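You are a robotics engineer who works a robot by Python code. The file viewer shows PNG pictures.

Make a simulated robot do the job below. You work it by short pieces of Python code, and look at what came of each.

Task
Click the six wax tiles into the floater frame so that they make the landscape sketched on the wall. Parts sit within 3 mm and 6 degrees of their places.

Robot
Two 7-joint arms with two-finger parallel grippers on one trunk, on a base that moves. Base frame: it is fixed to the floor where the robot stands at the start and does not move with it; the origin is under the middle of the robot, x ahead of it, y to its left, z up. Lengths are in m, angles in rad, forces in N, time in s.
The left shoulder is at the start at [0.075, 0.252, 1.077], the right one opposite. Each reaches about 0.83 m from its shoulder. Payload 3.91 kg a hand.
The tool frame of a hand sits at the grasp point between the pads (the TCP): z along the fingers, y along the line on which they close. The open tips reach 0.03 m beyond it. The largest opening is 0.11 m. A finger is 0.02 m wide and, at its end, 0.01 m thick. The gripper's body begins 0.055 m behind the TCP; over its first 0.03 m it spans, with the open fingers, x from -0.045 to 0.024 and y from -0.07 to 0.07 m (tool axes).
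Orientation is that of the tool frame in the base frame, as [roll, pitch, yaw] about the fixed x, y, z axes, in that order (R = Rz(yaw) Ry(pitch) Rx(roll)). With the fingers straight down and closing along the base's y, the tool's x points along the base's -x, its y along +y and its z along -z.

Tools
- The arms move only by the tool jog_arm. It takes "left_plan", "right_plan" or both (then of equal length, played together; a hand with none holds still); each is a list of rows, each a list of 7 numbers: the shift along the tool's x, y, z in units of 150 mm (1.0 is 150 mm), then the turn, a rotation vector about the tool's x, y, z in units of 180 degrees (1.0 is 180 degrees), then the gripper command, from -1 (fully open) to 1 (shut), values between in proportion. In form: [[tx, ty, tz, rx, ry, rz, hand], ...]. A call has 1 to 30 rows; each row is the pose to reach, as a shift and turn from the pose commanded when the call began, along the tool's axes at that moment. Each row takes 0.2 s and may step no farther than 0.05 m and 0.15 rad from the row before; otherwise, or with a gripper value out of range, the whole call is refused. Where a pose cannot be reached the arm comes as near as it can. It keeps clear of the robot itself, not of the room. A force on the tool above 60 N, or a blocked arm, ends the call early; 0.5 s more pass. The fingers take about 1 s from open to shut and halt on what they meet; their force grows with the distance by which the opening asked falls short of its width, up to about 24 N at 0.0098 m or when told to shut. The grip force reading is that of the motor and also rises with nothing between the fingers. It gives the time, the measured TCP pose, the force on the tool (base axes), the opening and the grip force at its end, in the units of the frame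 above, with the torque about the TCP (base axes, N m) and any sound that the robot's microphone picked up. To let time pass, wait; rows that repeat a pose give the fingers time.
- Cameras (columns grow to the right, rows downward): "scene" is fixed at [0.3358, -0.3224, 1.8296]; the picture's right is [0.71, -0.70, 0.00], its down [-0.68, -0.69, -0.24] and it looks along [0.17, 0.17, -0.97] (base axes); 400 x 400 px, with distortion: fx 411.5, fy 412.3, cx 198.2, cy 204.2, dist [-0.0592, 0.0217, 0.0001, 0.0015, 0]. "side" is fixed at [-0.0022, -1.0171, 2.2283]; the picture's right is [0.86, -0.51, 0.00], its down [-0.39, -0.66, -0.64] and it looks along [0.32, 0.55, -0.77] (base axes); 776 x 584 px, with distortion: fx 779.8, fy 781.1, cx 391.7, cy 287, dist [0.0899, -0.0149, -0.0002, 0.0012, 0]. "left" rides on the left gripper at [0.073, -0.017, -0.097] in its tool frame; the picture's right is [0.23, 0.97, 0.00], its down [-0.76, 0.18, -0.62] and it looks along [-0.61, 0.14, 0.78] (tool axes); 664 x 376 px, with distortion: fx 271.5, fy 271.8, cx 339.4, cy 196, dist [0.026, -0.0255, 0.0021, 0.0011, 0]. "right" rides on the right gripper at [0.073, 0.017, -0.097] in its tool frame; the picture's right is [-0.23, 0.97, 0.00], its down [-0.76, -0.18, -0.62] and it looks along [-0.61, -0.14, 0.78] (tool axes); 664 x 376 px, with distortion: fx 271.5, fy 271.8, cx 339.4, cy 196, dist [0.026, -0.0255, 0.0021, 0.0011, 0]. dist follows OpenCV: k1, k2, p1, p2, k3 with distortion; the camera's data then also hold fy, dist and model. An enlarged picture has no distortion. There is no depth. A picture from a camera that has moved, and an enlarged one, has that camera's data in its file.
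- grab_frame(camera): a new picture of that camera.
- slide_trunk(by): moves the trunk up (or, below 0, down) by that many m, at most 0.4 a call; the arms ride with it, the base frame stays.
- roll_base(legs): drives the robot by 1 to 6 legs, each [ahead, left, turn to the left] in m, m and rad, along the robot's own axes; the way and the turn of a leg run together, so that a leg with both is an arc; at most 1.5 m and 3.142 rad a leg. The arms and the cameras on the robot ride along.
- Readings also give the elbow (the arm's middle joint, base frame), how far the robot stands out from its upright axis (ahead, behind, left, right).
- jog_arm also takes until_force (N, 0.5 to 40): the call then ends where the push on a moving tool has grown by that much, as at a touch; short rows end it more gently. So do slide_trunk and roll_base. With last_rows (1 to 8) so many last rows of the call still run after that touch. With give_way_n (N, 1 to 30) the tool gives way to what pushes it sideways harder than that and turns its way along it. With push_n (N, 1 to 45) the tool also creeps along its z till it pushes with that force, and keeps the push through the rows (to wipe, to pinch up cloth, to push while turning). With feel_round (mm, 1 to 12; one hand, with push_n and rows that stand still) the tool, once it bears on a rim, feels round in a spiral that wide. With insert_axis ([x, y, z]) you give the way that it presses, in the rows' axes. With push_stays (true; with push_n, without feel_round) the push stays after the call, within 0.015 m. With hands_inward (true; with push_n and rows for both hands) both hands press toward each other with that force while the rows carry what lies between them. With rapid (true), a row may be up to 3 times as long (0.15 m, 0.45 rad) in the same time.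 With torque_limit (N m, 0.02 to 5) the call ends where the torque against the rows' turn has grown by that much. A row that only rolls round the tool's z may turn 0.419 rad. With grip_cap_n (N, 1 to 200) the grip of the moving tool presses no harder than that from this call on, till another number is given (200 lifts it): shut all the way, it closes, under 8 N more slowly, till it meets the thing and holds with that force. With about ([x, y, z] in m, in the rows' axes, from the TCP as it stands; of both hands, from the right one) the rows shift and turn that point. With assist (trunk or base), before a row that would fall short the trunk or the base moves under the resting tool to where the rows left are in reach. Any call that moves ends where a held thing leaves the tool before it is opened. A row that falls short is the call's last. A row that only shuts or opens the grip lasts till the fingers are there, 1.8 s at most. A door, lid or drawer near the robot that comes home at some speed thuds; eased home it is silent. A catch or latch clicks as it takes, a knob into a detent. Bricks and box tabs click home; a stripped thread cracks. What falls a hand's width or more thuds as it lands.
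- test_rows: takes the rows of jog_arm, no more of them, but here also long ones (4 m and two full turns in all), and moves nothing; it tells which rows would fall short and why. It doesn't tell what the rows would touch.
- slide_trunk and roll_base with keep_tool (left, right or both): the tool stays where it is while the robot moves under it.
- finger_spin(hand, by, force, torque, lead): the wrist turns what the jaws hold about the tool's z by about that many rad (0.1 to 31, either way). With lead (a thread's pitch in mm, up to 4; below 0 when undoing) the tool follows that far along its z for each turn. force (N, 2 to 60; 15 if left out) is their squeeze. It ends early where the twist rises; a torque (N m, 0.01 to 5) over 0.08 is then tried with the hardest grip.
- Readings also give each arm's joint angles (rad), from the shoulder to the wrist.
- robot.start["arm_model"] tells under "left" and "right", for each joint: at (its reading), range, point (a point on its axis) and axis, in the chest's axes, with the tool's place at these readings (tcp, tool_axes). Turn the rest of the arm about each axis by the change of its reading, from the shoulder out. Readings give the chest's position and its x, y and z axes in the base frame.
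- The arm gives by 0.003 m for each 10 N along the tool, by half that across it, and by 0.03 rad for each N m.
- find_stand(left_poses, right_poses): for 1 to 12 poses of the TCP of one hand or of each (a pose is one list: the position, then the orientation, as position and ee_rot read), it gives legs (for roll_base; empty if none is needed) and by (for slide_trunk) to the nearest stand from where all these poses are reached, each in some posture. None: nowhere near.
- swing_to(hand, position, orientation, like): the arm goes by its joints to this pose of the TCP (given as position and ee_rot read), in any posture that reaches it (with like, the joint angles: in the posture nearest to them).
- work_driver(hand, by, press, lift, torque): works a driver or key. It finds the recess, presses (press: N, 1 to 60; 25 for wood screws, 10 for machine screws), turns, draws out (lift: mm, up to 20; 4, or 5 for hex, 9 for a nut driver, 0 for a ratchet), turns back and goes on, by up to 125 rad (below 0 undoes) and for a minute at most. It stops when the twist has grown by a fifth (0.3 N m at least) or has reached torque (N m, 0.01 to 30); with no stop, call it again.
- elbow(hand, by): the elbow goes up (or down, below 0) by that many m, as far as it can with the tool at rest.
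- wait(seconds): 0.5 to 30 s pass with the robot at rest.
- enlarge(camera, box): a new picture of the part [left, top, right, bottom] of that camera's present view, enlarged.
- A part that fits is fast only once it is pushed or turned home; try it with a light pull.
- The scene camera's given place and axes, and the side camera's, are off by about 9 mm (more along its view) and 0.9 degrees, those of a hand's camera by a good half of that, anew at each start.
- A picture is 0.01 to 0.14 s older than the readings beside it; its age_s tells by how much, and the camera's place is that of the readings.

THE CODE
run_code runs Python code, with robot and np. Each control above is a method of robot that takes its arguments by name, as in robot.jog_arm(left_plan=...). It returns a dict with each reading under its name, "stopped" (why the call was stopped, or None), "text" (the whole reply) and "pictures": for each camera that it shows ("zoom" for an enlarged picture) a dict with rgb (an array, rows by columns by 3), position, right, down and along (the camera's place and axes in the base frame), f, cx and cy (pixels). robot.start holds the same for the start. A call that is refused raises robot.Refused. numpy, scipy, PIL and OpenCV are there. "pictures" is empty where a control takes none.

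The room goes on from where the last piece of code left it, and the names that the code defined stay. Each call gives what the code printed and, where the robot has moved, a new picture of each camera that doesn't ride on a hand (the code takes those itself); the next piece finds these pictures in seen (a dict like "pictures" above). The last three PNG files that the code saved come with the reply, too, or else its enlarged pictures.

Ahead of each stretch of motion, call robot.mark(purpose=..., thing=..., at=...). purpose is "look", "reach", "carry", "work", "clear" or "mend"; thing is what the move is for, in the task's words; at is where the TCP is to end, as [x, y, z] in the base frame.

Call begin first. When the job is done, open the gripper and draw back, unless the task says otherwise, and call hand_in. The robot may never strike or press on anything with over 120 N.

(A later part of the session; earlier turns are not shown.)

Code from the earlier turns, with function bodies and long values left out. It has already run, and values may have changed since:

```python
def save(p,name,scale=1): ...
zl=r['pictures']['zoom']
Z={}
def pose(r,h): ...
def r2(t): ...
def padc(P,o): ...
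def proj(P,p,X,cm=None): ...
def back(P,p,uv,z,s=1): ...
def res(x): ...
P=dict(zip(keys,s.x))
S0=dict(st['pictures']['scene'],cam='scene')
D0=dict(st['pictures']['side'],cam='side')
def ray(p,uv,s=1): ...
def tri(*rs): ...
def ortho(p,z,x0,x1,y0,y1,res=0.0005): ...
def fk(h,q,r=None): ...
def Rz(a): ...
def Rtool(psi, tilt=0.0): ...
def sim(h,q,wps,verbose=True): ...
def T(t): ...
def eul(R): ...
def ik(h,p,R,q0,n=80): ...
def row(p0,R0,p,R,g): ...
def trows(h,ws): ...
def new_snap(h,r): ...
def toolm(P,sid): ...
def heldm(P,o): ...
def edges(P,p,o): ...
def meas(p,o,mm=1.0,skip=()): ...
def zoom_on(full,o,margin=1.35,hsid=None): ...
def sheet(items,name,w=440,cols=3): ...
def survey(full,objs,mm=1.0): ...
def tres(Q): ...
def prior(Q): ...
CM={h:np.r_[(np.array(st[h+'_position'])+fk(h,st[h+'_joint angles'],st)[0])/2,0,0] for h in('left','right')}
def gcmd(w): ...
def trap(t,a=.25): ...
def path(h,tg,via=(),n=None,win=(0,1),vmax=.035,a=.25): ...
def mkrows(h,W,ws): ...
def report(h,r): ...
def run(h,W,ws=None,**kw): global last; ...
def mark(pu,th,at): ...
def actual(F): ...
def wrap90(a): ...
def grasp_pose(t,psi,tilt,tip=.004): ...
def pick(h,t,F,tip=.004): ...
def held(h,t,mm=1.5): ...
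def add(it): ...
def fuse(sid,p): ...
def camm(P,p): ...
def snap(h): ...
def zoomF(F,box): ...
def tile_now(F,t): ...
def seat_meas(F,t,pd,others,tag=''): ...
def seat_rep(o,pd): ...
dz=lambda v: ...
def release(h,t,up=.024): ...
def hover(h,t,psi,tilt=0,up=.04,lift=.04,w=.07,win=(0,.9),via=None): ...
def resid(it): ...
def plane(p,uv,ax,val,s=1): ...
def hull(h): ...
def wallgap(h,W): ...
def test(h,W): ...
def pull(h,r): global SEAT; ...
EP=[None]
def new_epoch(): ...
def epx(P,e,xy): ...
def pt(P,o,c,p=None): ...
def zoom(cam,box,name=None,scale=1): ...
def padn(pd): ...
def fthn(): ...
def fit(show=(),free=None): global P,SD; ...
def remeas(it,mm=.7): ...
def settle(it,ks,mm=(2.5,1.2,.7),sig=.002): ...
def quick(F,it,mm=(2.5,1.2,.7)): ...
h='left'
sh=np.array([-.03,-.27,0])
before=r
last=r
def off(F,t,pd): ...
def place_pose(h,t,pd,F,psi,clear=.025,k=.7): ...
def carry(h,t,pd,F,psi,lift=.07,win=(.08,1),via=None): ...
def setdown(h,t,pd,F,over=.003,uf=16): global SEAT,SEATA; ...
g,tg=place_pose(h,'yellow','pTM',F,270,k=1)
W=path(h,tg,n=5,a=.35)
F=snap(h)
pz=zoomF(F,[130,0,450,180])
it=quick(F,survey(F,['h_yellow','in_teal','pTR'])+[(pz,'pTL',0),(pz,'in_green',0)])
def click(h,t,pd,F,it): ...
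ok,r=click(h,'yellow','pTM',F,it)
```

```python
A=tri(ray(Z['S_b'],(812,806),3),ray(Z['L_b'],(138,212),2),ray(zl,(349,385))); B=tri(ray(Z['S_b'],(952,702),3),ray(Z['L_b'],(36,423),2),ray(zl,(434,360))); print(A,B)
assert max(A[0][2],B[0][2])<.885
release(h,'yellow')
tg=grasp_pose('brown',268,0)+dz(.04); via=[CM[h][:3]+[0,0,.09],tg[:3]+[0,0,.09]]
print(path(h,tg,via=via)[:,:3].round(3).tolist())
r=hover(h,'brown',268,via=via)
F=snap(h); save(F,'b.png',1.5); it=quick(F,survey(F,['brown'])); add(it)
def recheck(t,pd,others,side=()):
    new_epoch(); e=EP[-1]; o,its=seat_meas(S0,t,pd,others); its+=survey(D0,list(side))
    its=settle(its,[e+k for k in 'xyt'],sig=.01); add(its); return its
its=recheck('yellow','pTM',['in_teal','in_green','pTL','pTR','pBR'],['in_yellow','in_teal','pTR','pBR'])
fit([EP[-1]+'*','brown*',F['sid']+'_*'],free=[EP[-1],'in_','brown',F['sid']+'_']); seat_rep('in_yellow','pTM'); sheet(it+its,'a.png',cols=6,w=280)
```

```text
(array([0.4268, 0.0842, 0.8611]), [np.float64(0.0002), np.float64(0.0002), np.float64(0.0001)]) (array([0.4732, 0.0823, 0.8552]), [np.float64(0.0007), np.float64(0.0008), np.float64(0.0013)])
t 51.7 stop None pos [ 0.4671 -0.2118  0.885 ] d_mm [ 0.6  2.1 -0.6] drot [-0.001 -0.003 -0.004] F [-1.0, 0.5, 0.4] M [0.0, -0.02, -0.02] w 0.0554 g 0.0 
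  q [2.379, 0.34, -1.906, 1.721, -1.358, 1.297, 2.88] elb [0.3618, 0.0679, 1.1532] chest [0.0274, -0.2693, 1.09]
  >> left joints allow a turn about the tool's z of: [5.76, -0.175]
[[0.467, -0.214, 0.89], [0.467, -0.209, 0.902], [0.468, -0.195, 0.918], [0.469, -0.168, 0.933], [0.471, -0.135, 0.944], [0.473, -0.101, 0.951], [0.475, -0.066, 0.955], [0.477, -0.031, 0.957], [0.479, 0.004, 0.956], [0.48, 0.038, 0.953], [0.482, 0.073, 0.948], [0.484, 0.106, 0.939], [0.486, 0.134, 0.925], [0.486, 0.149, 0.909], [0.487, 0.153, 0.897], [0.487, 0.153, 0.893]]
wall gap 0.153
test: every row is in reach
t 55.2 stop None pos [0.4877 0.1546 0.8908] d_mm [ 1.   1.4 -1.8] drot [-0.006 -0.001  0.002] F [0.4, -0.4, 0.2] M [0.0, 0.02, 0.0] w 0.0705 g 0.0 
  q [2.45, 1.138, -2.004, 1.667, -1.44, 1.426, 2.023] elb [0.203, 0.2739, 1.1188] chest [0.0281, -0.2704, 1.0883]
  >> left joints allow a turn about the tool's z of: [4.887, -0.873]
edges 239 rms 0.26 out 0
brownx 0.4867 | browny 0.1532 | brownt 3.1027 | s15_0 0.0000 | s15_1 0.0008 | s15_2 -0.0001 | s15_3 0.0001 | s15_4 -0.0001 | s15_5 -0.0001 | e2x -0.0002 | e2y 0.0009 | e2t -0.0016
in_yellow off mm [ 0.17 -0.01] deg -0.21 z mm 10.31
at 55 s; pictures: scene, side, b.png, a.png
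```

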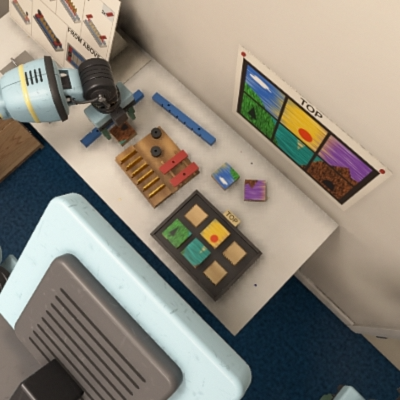

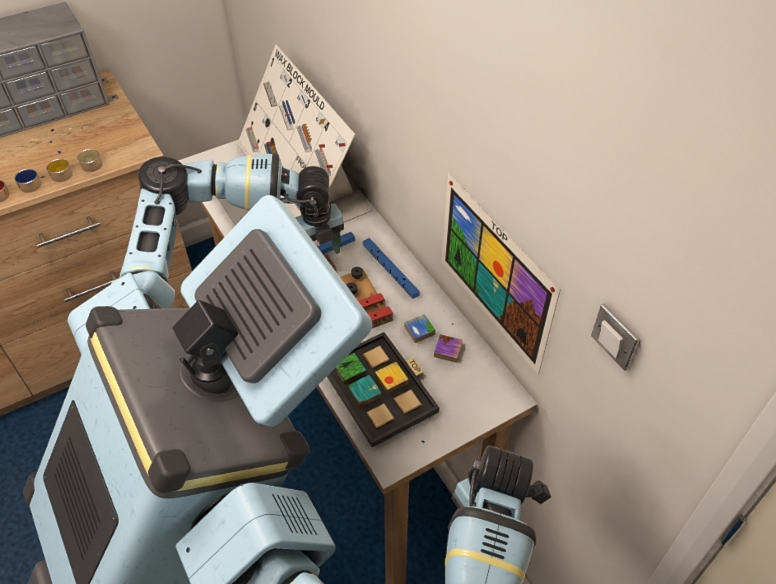

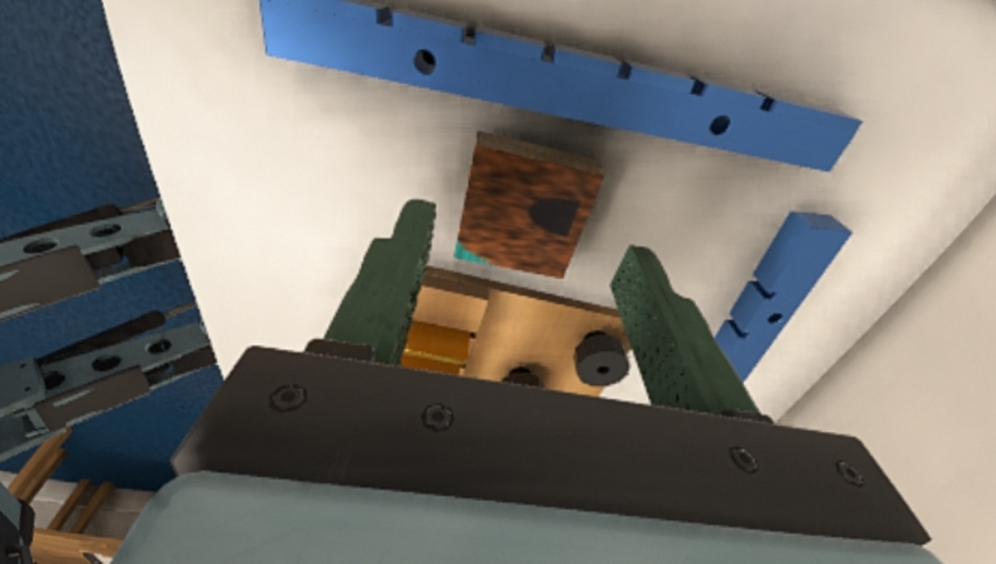

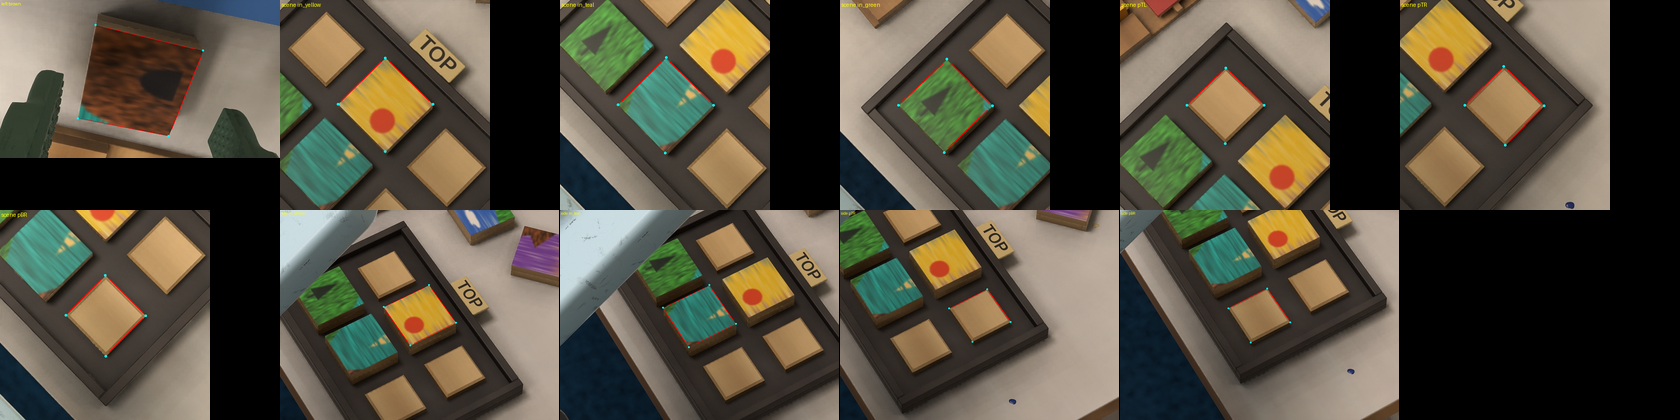

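```python
r=pick(h,'brown',F); assert .049<r['left_width']<.053
FG,it=held(h,'brown'); add(it); fit(['h_brown*'],free=['h_brown'])
g,tg=place_pose(h,'brown','pBR',FG,90,k=.5); c=CM[h]; via=[c[:3]+[0,0,.085]]*2+[np.r_[tg[:2],c[2]+.075]]*2
W=path(h,tg,via=via,win=(.09,.93)); print(W[[0,1,2,3,4,5,6,-7,-6,-5,-4,-3,-2,-1],:4].round(3).tolist())
r=carry(h,'brown','pBR',FG,90,via=via,win=(.09,.93))
F=snap(h); save(F,'b.png',1.5)
it=quick(F,survey(F,['h_brown','in_teal','pTR','in_yellow'])); sheet(it,'a.png',cols=2,w=500); resid(it); off(F,'brown','pBR')
```

```text
t 57.5 stop None pos [0.4859 0.1525 0.8521] d_mm [-0.2  1.5 -1.6] drot [-0.007 -0.002 -0.003] F [0.1, 0.5, 0.1] M [-0.04, -0.02, -0.01] w 0.0515 g 23.4 
  q [2.37, 1.131, -2.016, 1.669, -1.477, 1.344, 2.028] elb [0.2074, 0.2731, 1.1098] chest [0.0281, -0.2704, 1.0883]
  >> left_mean force: [-0.01, -0.1, -0.12]
  >> right_mean force: [0.04, 0.02, -0.13]
  >> left joints allow a turn about the tool's z of: [4.887, -0.873]
edges 242 rms 0.26 out 0
h_brown0 -0.0007 | h_brown1 0.0002 | h_brown2 0.0001 | h_brown3 0.0032 | h_brown4 0.0035 | h_brown5 -0.0037
[[0.486, 0.151, 0.855, 267.595], [0.486, 0.151, 0.86, 267.595], [0.486, 0.151, 0.867, 267.476], [0.486, 0.15, 0.878, 265.358], [0.485, 0.146, 0.891, 260.594], [0.483, 0.137, 0.904, 253.284], [0.48, 0.12, 0.913, 245.28], [0.407, -0.249, 0.915, 109.212], [0.404, -0.264, 0.909, 101.229], [0.402, -0.275, 0.901, 94.876], [0.401, -0.279, 0.892, 91.171], [0.401, -0.28, 0.884, 90.099], [0.401, -0.28, 0.88, 90.099], [0.401, -0.28, 0.878, 90.099]]
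n 30 tg [ 0.401  -0.2803  0.8785 90.0989  0.    ]
wall gap 0.153
test: every row is in reach
t 63.9 stop None pos [ 0.4011 -0.28    0.8793] d_mm [0.1 0.3 0.8] drot [-0.003  0.001  0.002] F [-0.1, -1.6, -0.3] M [0.01, 0.0, 0.05] w 0.0515 g 23.9 
  q [2.271, 0.211, -1.761, 1.813, -1.461, 1.379, 0.01] elb [0.3762, 0.0238, 1.1215] chest [0.0291, -0.2697, 1.0878]
  >> left joints allow a turn about the tool's z of: [2.967, -3.316]
left h_brown [-0.01, -0.49, -0.56]; left in_teal [0.62, 0.1]; left pTR [0.7, 0.14]; left in_yellow [-0.49, -0.48]; 
tile-pad mm [ 0.36 -0.77] bottom 0.0255 rot [-0.0074 -0.0025  0.0038]
at 64 s; pictures: scene, side, b.png, a.png
```

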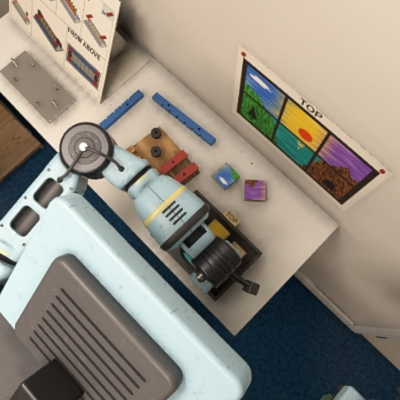

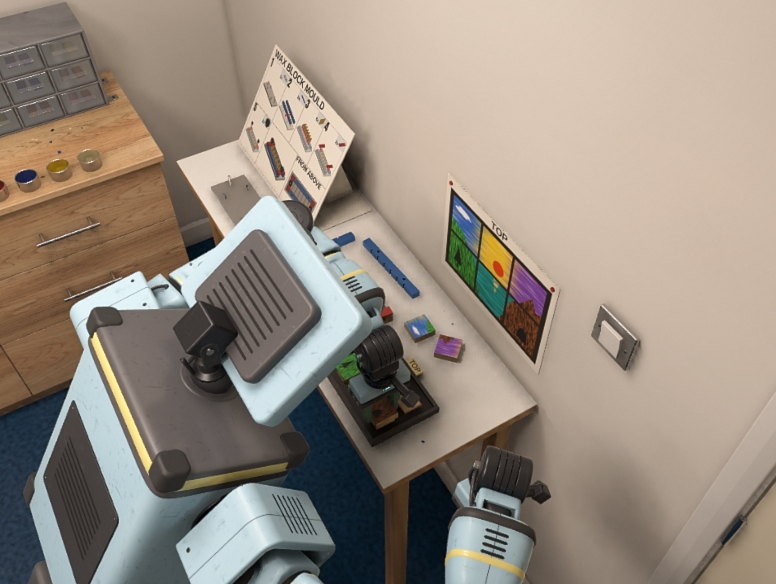

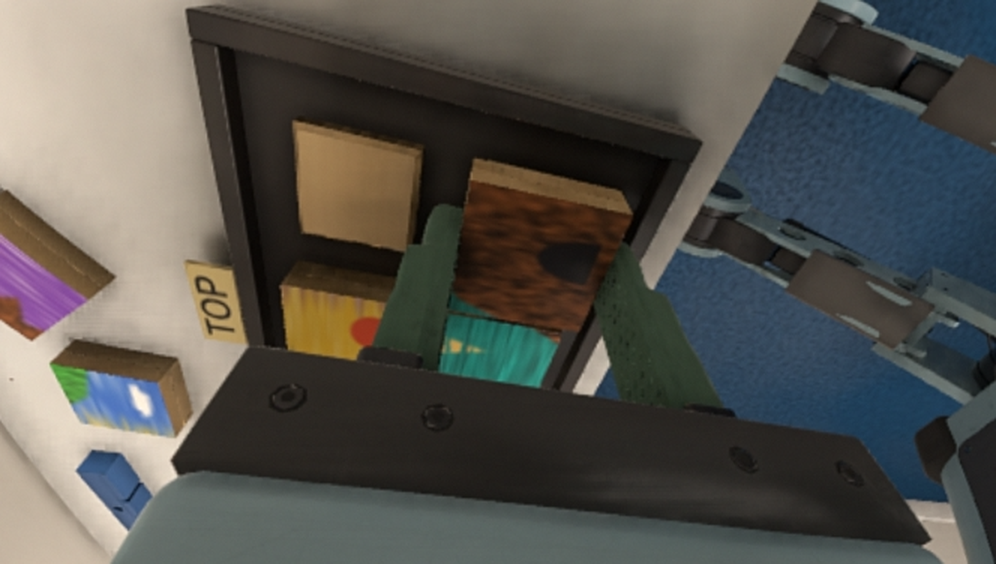

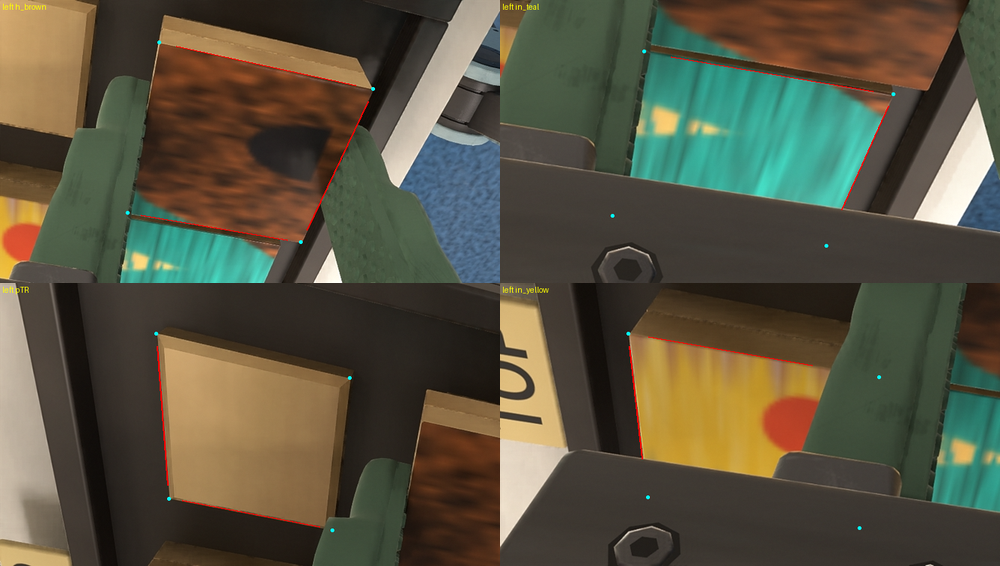

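```python
ok,r=click(h,'brown','pBR',F,it)
save(robot.grab_frame(camera=h)['pictures'][h],'b.png',1.5)
for psi,tl in((42,0),(132,0)):
    tg=grasp_pose('purple',psi,tl); print(tg.round(3),wallgap(h,[tg]))
```

```text
edges 251 rms 0.26 out 0
e2x -0.0002 | e2y 0.0009 | e2t -0.0019 | h_brown0 -0.0006 | h_brown1 0.0002 | h_brown2 -0.0001 | h_brown3 0.0037 | h_brown4 0.0035 | h_brown5 -0.0040 | s17_0 0.0002 | s17_1 -0.0005 | s17_2 -0.0003 | s17_3 -0.0005 | s17_4 -0.0004 | s17_5 0.0014
tile-pad mm [ 0.46 -0.92] bottom 0.0257 rot [-0.0079 -0.0035  0.0058]
seat at [ 0.4007 -0.2794  0.8637]
t 65.4 stop None pos [ 0.4007 -0.2779  0.863 ] d_mm [0.2 1.5 2.5] drot [0.    0.004 0.001] F [0.6, 0.4, 4.4] M [0.14, 0.03, 0.0] w 0.0515 g 23.8 
  q [2.244, 0.209, -1.78, 1.813, -1.489, 1.363, 0.007] elb [0.3743, 0.0233, 1.1139] chest [0.0288, -0.2698, 1.0879]
  >> left joints allow a turn about the tool's z of: [2.967, -2.967]
  >> heard: snap
t 66.0 stop None pos [ 0.4007 -0.2779  0.863 ] d_mm [ 0.2  1.5 -1. ] drot [0.    0.004 0.001] F [-0.5, -0.4, -1.3] M [0.05, -0.01, -0.02] w 0.0515 g 23.9 
  q [2.246, 0.209, -1.78, 1.815, -1.489, 1.363, 0.007] elb [0.3743, 0.0233, 1.1139] chest [0.0293, -0.2698, 1.0877]
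  >> left joints allow a turn about the tool's z of: [2.967, -2.967]
[ 0.617 -0.204  0.853 42.372  0.   ] 0.027
[  0.617  -0.204   0.853 132.372   0.   ] -0.006
at 66 s; pictures: scene, side, b.png
```

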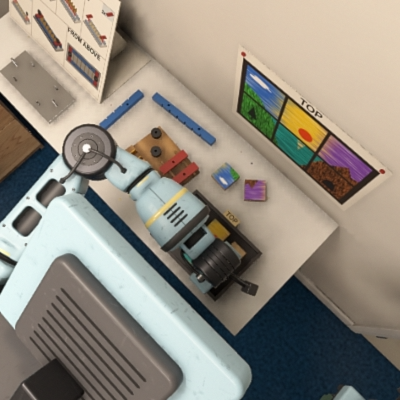

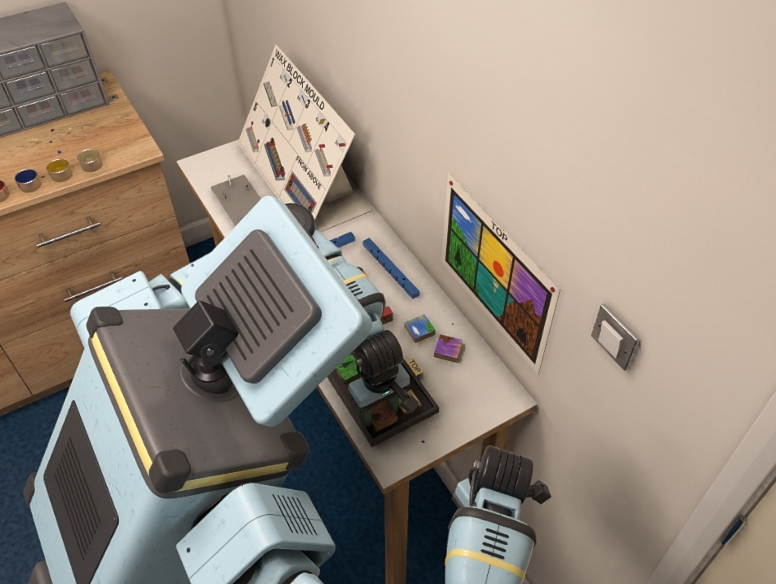

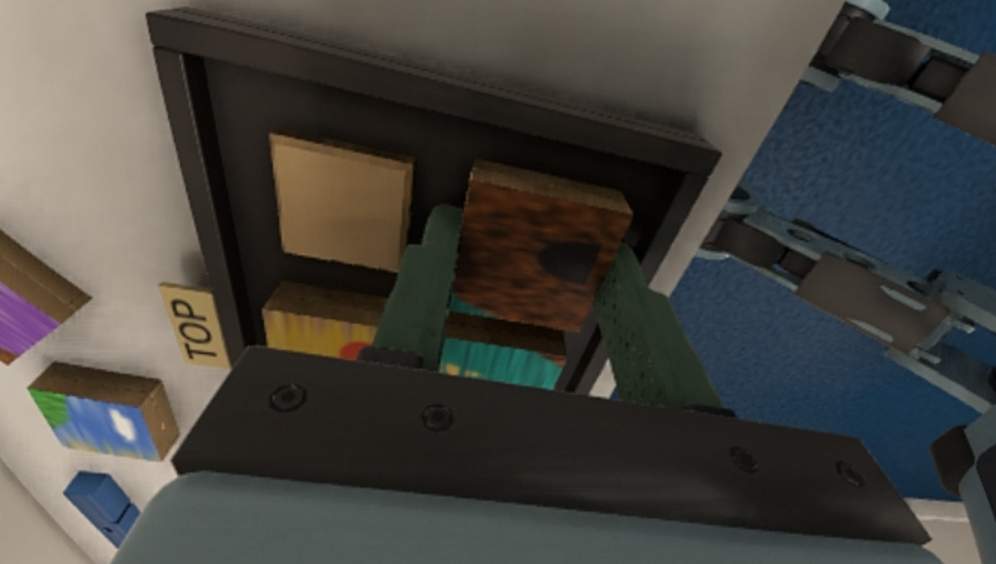

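```python
r=run(h,[SEAT+dz(.0027)])
assert r['left_ft_force'][2]<-1.8
release(h,'brown')
r=hover(h,'purple',42,w=.067)
F=snap(h); save(F,'b.png',1.5); it=quick(F,survey(F,['purple','blue'])); add(it)
its=recheck('brown','pBR',['in_teal','in_green','in_yellow','pTR'],['in_brown','in_teal','pTR'])
fit([EP[-1]+'*','purple*',F['sid']+'_*'],free=[EP[-1],'in_','purple',F['sid']+'_']); seat_rep('in_brown','pBR'); sheet(it+its,'a.png',cols=6,w=280)
```

```text
t 66.5 stop None pos [ 0.4008 -0.278   0.8644] d_mm [ 0.3  1.4 -0.6] drot [-0.005 -0.001  0.001] F [0.0, -0.7, -4.1] M [-0.09, 0.03, -0.04] w 0.0515 g 24.0 
  q [2.246, 0.213, -1.778, 1.819, -1.489, 1.361, 0.007] elb [0.3759, 0.0238, 1.115] chest [0.0293, -0.2697, 1.0878]
  >> left joints allow a turn about the tool's z of: [2.967, -2.967]
t 68.0 stop None pos [ 0.4017 -0.2786  0.8861] d_mm [ 1.2  0.8 -0.2] drot [ 0.003 -0.004 -0.   ] F [-0.4, -0.1, -0.9] M [0.03, 0.04, -0.02] w 0.0554 g 0.0 
  q [2.285, 0.209, -1.763, 1.817, -1.449, 1.381, 0.002] elb [0.3716, 0.0191, 1.1293] chest [0.0275, -0.2704, 1.0901]
  >> left joints allow a turn about the tool's z of: [2.967, -3.316]
wall gap 0.027
test: every row is in reach
t 70.2 stop None pos [ 0.6174 -0.2026  0.8963] d_mm [0.1 1.7 3.7] drot [-0.006  0.001  0.001] F [-0.5, 0.6, -0.5] M [-0.02, 0.0, 0.01] w 0.0673 g 0.1 
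  q [2.175, 0.122, -1.688, 0.911, -1.452, 1.517, -1.62] elb [0.3797, -0.0066, 1.0976] chest [0.0274, -0.2704, 1.0901]
  >> left joints allow a turn about the tool's z of: [1.396, -4.712]
edges 280 rms 0.27 out 0
purplex 0.6174 | purpley -0.2043 | purplet 3.8812 | s18_0 -0.0002 | s18_1 -0.0006 | s18_2 -0.0011 | s18_3 -0.0005 | s18_4 -0.0003 | s18_5 0.0005 | e3x -0.0013 | e3y 0.0006 | e3t -0.0073
in_brown off mm [0.04 0.12] deg -0.03 z mm 10.63
at 70 s; pictures: scene, side, b.png, a.png
```

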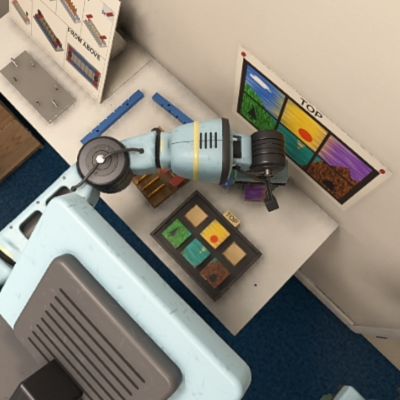

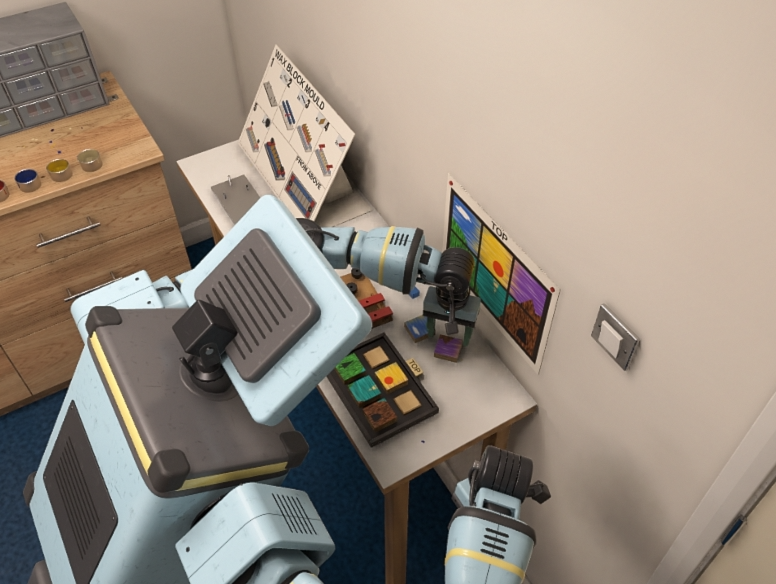

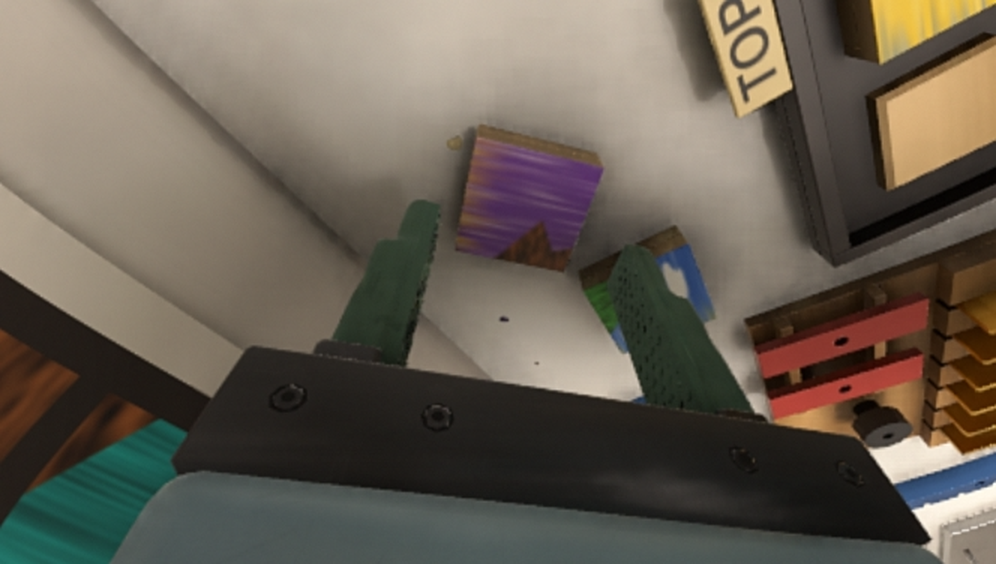

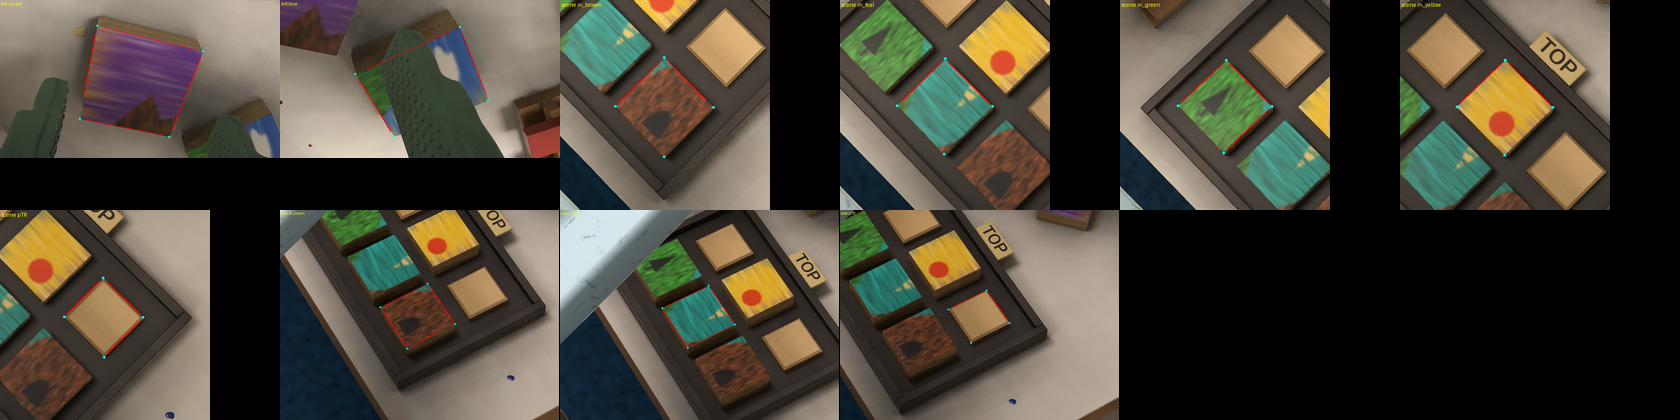

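```python
r=pick(h,'purple',F,tip=.0045); assert .049<r['left_width']<.053
FG,it=held(h,'purple'); add(it); fit(['h_purple*'],free=['h_purple'])
g,tg=place_pose(h,'purple','pTR',FG,180,k=.5); c=CM[h]; via=[c[:3]+[0,0,.055]]*2+[np.r_[tg[:2],c[2]+.065]]*2
W=path(h,tg,via=via,win=(.12,.9)); print(W[[0,1,2,3,4,5,6,-7,-6,-5,-4,-3,-2,-1],:4].round(3).tolist())
r=carry(h,'purple','pTR',FG,180,via=via,win=(.12,.9))
F=snap(h); save(F,'b.png',1.5)
it=quick(F,survey(F,['h_purple','in_brown','pTL','in_yellow'])); sheet(it,'a.png',cols=2,w=500); resid(it); off(F,'purple','pTR')
```

```text
t 72.8 stop None pos [ 0.6174 -0.2043  0.8516] d_mm [-0.6  0.7  0.8] drot [-0.005 -0.002 -0.001] F [0.1, -0.1, -0.9] M [0.0, 0.03, 0.01] w 0.0514 g 23.6 
  q [2.11, 0.113, -1.709, 0.899, -1.485, 1.454, -1.625] elb [0.3795, -0.0102, 1.0749] chest [0.0274, -0.2704, 1.0901]
  >> left_mean force: [-0.27, 0.35, 0.25]
  >> right_mean force: [0.05, 0.11, -0.23]
  >> left joints allow a turn about the tool's z of: [1.222, -4.712]
edges 283 rms 0.27 out 0
h_purple0 -0.0003 | h_purple1 -0.0001 | h_purple2 -0.0004 | h_purple3 0.0005 | h_purple4 0.0057 | h_purple5 0.0002
[[0.618, -0.205, 0.852, 42.282], [0.618, -0.205, 0.854, 42.282], [0.618, -0.205, 0.859, 42.282], [0.618, -0.205, 0.865, 43.51], [0.617, -0.206, 0.873, 47.886], [0.614, -0.207, 0.882, 55.116], [0.607, -0.21, 0.89, 62.832], [0.476, -0.275, 0.903, 163.144], [0.47, -0.279, 0.897, 170.858], [0.467, -0.28, 0.89, 176.882], [0.466, -0.281, 0.884, 179.736], [0.466, -0.281, 0.88, 179.99], [0.466, -0.281, 0.877, 179.99], [0.466, -0.281, 0.876, 179.99]]
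n 26 tg [  0.4659  -0.2806   0.876  179.9896   0.    ]
wall gap 0.025
test: every row is in reach
t 78.2 stop None pos [ 0.4664 -0.2805  0.8756] d_mm [ 0.5  0.1 -0.4] drot [-0.001 -0.007 -0.004] F [-0.1, 0.4, 0.6] M [0.03, 0.01, -0.05] w 0.0514 g 23.6 
  q [2.292, 0.162, -1.833, 1.569, -1.396, 1.339, 1.36] elb [0.3714, 0.0063, 1.1341] chest [0.0274, -0.2704, 1.0902]
  >> left joints allow a turn about the tool's z of: [4.363, -1.92]
left h_purple [-0.54, 0.39, -0.31]; left in_brown [1.06, 0.78]; left pTL [1.52]; left in_yellow [-0.4, -0.59, 0.34]; 
tile-pad mm [ 1.08 -0.2 ] bottom 0.025 rot [-0.0005 -0.0122 -0.0023]
at 78 s; pictures: scene, side, b.png, a.png
```

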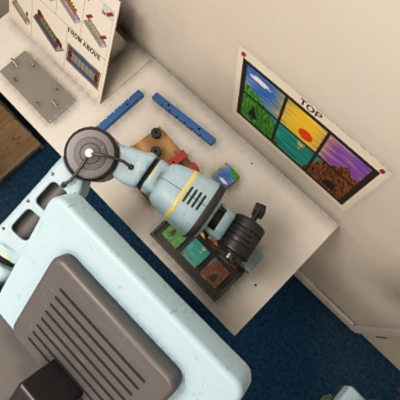

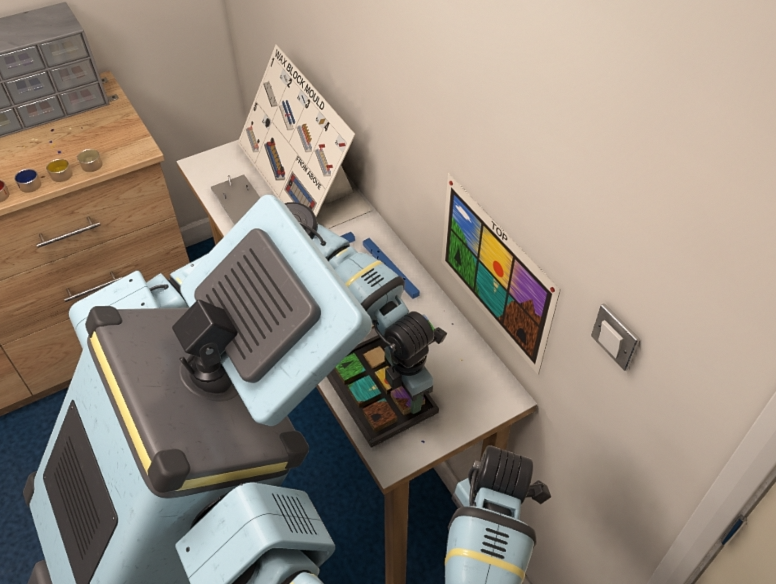

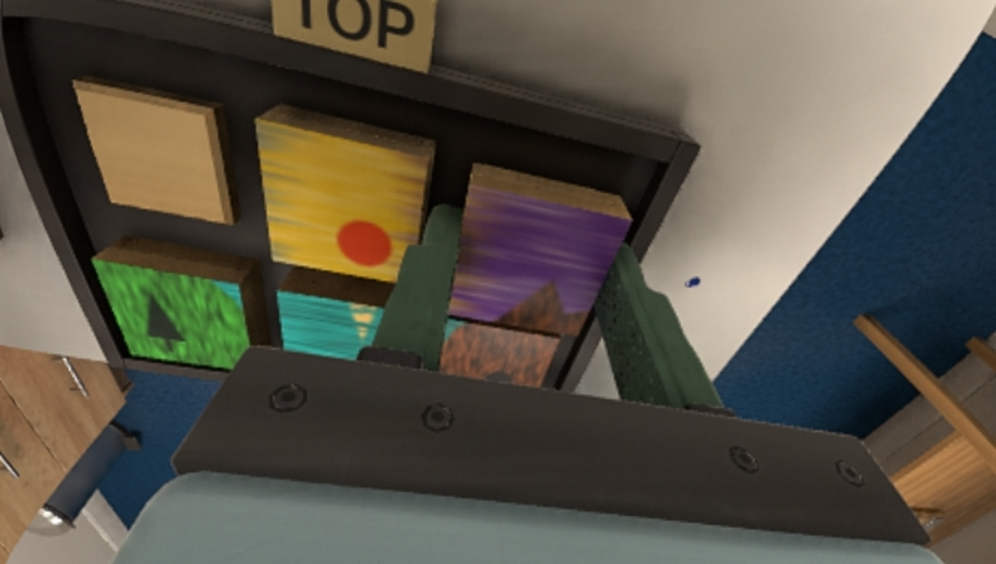

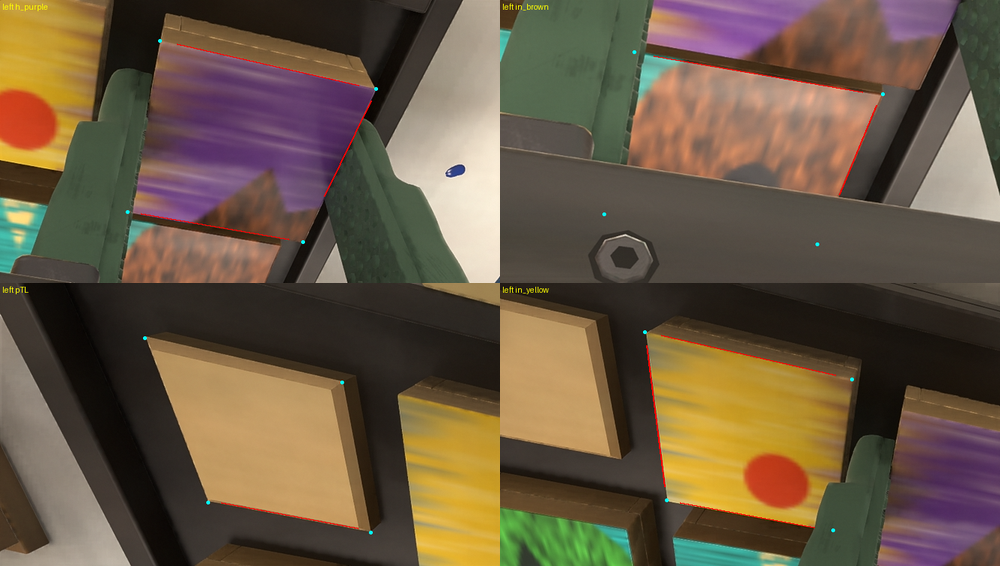

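```python
def pull(h,r):
    global SEAT
    fz=r[h+'_ft_force'][2]; SEAT=CM[h]+dz(float(np.clip(.0005+fz*.00035,.001,.0045)))
    return run(h,[SEAT,SEAT+dz(.0017)])
it+=remeas(survey(F,['in_green']),.6)
ok,r=click(h,'purple','pTR',F,it)
save(robot.grab_frame(camera=h)['pictures'][h],'b.png',1.5)
tg=grasp_pose('blue',267,0); print(tg.round(3),wallgap(h,[tg]))
```

```text
edges 296 rms 0.28 out 0
e3x -0.0012 | e3y 0.0006 | e3t -0.0076 | h_purple0 -0.0002 | h_purple1 -0.0002 | h_purple2 -0.0006 | h_purple3 0.0009 | h_purple4 0.0059 | h_purple5 0.0020 | s20_0 0.0008 | s20_1 -0.0007 | s20_2 0.0004 | s20_3 0.0015 | s20_4 -0.0002 | s20_5 0.0008
tile-pad mm [ 1.16 -0.04] bottom 0.0251 rot [ 0.0013 -0.0127 -0.0031]
seat at [ 0.4654 -0.2805  0.8622]
t 79.6 stop None pos [ 0.4654 -0.2789  0.8629] d_mm [0.7 1.7 4.2] drot [ 0.004 -0.004  0.002] F [1.8, 0.6, 6.3] M [0.19, 0.01, -0.09] w 0.0514 g 23.8 
  q [2.269, 0.155, -1.847, 1.566, -1.415, 1.325, 1.368] elb [0.3738, 0.0081, 1.1249] chest [0.0273, -0.2703, 1.0903]
  >> left joints allow a turn about the tool's z of: [4.363, -1.92]
  >> heard: snap
t 80.3 stop None pos [ 0.4646 -0.2803  0.8626] d_mm [-0.1  0.3 -0.5] drot [ 0.004 -0.003 -0.004] F [0.9, 0.3, -0.7] M [0.14, -0.1, -0.19] w 0.0514 g 23.7 
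  q [2.271, 0.159, -1.847, 1.571, -1.415, 1.325, 1.368] elb [0.3738, 0.0081, 1.1249] chest [0.0276, -0.2705, 1.0901]
  >> left joints allow a turn about the tool's z of: [4.363, -1.92]
[ 5.92000e-01 -1.26000e-01  8.53000e-01  2.67144e+02  0.00000e+00] 0.048
at 80 s; pictures: scene, side, b.png
```

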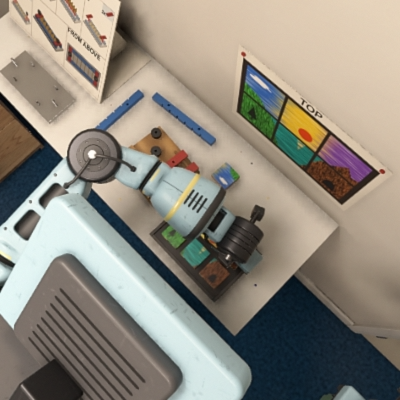

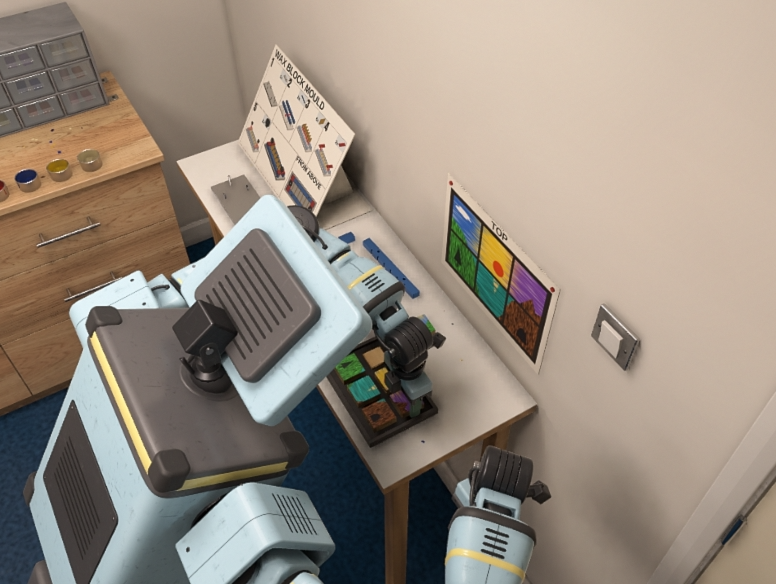

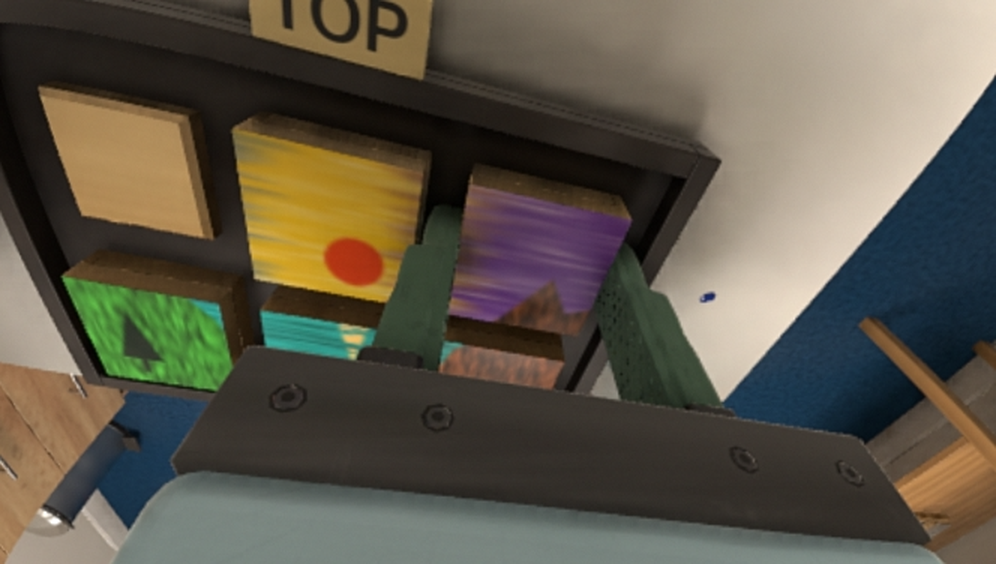

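```python
r=run(h,[SEAT+dz(.0028)])
assert r['left_ft_force'][2]<-1.8
SEAT=SEAT+dz(.001)
release(h,'purple')
r=hover(h,'blue',267,w=.068,win=(.03,.85))
F=snap(h); save(F,'b.png',1.5); it=quick(F,survey(F,['blue'])); add(it)
its=recheck('purple','pTR',['in_teal','in_green','in_yellow','pTL','in_brown'],['in_brown','in_purple','in_yellow'])
fit([EP[-1]+'*','blue*',F['sid']+'_*'],free=[EP[-1],'in_','blue',F['sid']+'_']); seat_rep('in_purple','pTR'); sheet(it+its,'a.png',cols=6,w=280)
```

```text
t 80.8 stop None pos [ 0.4647 -0.2797  0.8634] d_mm [-0.   0.9 -0.8] drot [-0.002 -0.002 -0.005] F [0.0, -0.4, -3.9] M [-0.03, -0.08, -0.12] w 0.0514 g 24.2 
  q [2.271, 0.161, -1.845, 1.573, -1.414, 1.323, 1.368] elb [0.3759, 0.0048, 1.1237] chest [0.0276, -0.2703, 1.0901]
  >> left joints allow a turn about the tool's z of: [4.363, -1.92]
t 82.3 stop None pos [ 0.4648 -0.2789  0.8877] d_mm [0.1 1.7 1.3] drot [-0.002 -0.002 -0.005] F [0.5, -0.5, 0.2] M [0.02, 0.01, 0.02] w 0.0555 g 0.0 
  q [2.304, 0.168, -1.815, 1.576, -1.382, 1.36, 1.363] elb [0.3707, 0.008, 1.1365] chest [0.0274, -0.2704, 1.0902]
  >> left joints allow a turn about the tool's z of: [4.363, -1.92]
wall gap 0.048
test: every row is in reach
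t 85.9 stop None pos [ 0.5924 -0.1242  0.8933] d_mm [0.4 1.3 0.7] drot [-0.005 -0.    -0.007] F [-0.2, 0.6, -0.7] M [-0.02, -0.04, 0.01] w 0.0681 g 0.1 
  q [2.337, 0.36, -1.955, 1.229, -1.265, 1.354, 2.311] elb [0.3609, 0.0748, 1.1343] chest [0.0284, -0.2704, 1.0895]
  >> left joints allow a turn about the tool's z of: [5.236, -0.698]
edges 325 rms 0.3 out 0
bluex 0.5920 | bluey -0.1255 | bluet 3.0913 | s21_0 0.0004 | s21_1 0.0006 | s21_2 -0.0008 | s21_3 0.0004 | s21_4 -0.0002 | s21_5 0.0004 | e4x -0.0022 | e4y 0.0007 | e4t -0.0095
in_purple off mm [ 0.03 -0.08] deg 0.3 z mm 10.37
at 86 s; pictures: scene, side, b.png, a.png
```

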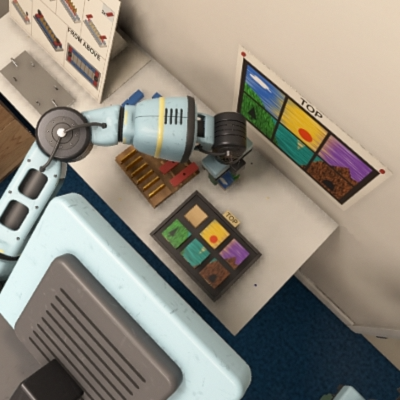

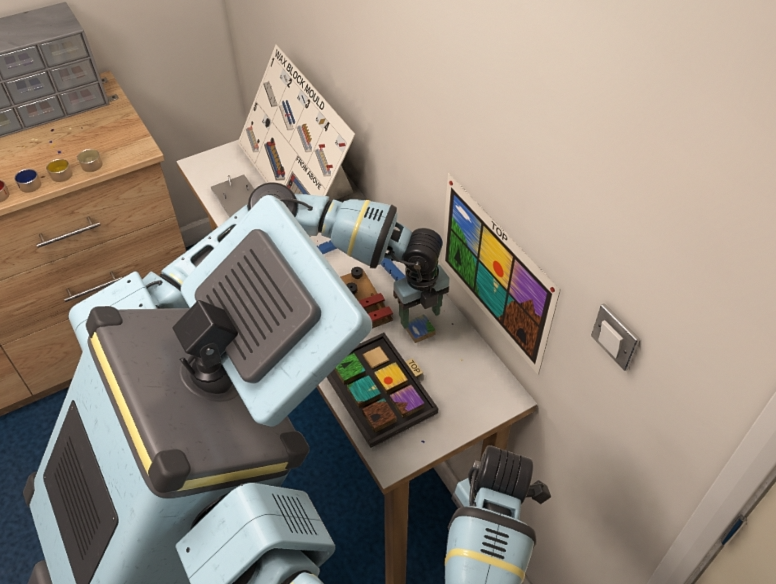

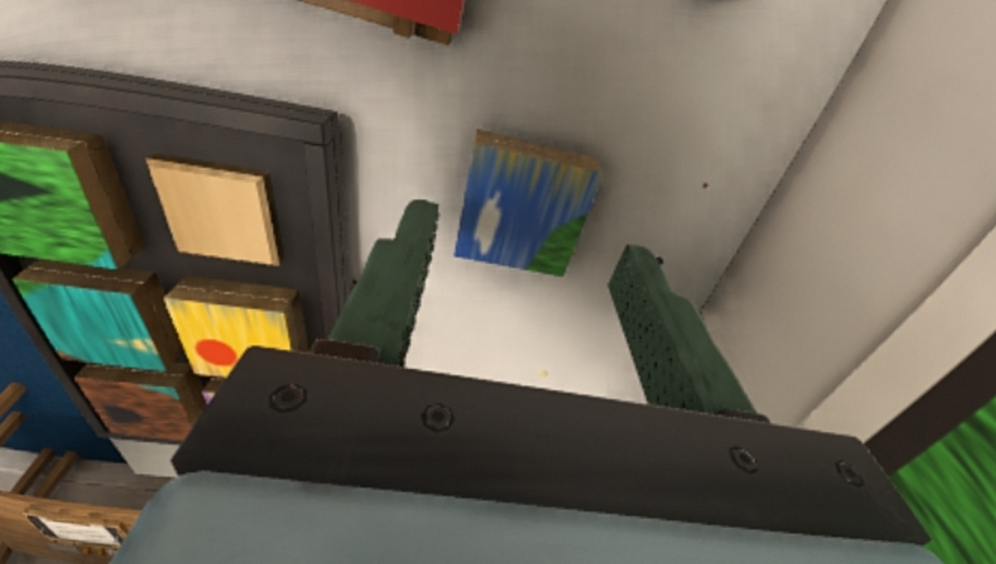

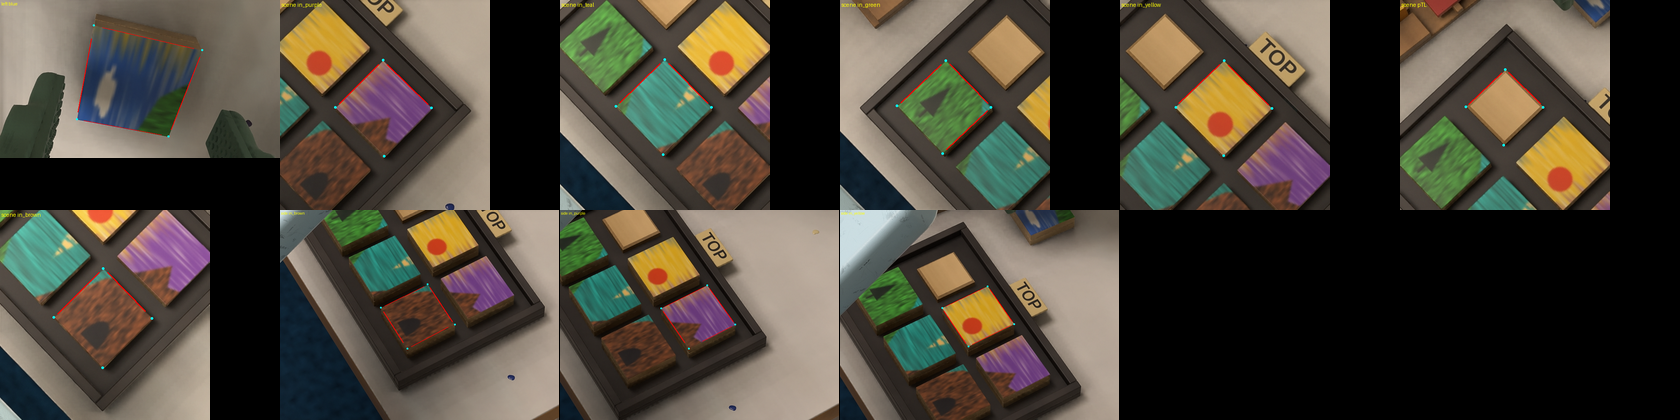

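```python
r=pick(h,'blue',F,tip=.0045); assert .049<r['left_width']<.053
FG,it=held(h,'blue'); add(it); fit(['h_blue*'],free=['h_blue'])
g,tg=place_pose(h,'blue','pTL',FG,90,k=.5); c=CM[h]; via=[c[:3]+[0,0,.06]]*2+[np.r_[tg[:2],c[2]+.07]]*2
W=path(h,tg,via=via,win=(.08,.9)); print(W[[0,1,2,3,4,5,6,-7,-6,-5,-4,-3,-2,-1],:4].round(3).tolist())
r=carry(h,'blue','pTL',FG,90,via=via,win=(.08,.9))
F=snap(h); save(F,'b.png',1.5); pz=zoomF(F,[280,0,620,190])
it=quick(F,survey(F,['h_blue','in_green'])+[(pz,'in_yellow',0),(pz,'in_teal',0)]); sheet(it,'a.png',cols=2,w=500); resid(it); off(F,'blue','pTL')
```

```text
t 88.1 stop None pos [ 0.591  -0.1261  0.8528] d_mm [-0.2  1.4 -0.3] drot [-0.007 -0.001 -0.003] F [0.3, 0.1, -0.2] M [0.0, 0.02, -0.02] w 0.0514 g 23.9 
  q [2.276, 0.353, -1.974, 1.234, -1.304, 1.292, 2.335] elb [0.3651, 0.0726, 1.1176] chest [0.0283, -0.2704, 1.0895]
  >> left_mean force: [-0.19, -0.09, 0.13]
  >> right_mean force: [0.31, 0.25, 0.0]
  >> left joints allow a turn about the tool's z of: [5.236, -0.698]
edges 328 rms 0.3 out 0
h_blue0 -0.0003 | h_blue1 -0.0001 | h_blue2 -0.0013 | h_blue3 0.0016 | h_blue4 0.0141 | h_blue5 0.0009
[[0.591, -0.127, 0.854, 267.462], [0.591, -0.127, 0.855, 267.462], [0.591, -0.127, 0.858, 266.962], [0.591, -0.127, 0.862, 263.906], [0.591, -0.128, 0.868, 258.072], [0.591, -0.128, 0.874, 250.044], [0.589, -0.128, 0.881, 241.843], [0.466, -0.148, 0.898, 102.436], [0.465, -0.148, 0.891, 95.494], [0.465, -0.148, 0.886, 91.327], [0.465, -0.148, 0.882, 89.938], [0.465, -0.148, 0.879, 89.938], [0.465, -0.148, 0.877, 89.938], [0.465, -0.148, 0.877, 89.938]]
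n 30 tg [ 0.4646 -0.1483  0.8769 89.938   0.    ]
wall gap 0.046
test: every row is in reach
t 94.2 stop None pos [ 0.4651 -0.1481  0.8776] d_mm [0.5 0.2 0.7] drot [-0.006 -0.002 -0.   ] F [0.4, 0.7, -0.9] M [-0.04, 0.03, -0.03] w 0.0514 g 23.8 
  q [2.265, 0.55, -1.798, 1.827, -1.482, 1.391, -0.318] elb [0.3398, 0.1281, 1.1181] chest [0.0278, -0.2696, 1.0898]
  >> left joints allow a turn about the tool's z of: [2.618, -3.316]
left h_blue [-0.06, -0.38, -0.56]; left in_green [0.09, 0.53, 1.44]; left in_yellow [-0.76, -0.99]; left in_teal [0.05, -1.09, 0.51, 0.4]; 
tile-pad mm [ 0.27 -1.18] bottom 0.0258 rot [-0.0199 -0.004   0.002 ]
at 94 s; pictures: scene, side, b.png, a.png
```

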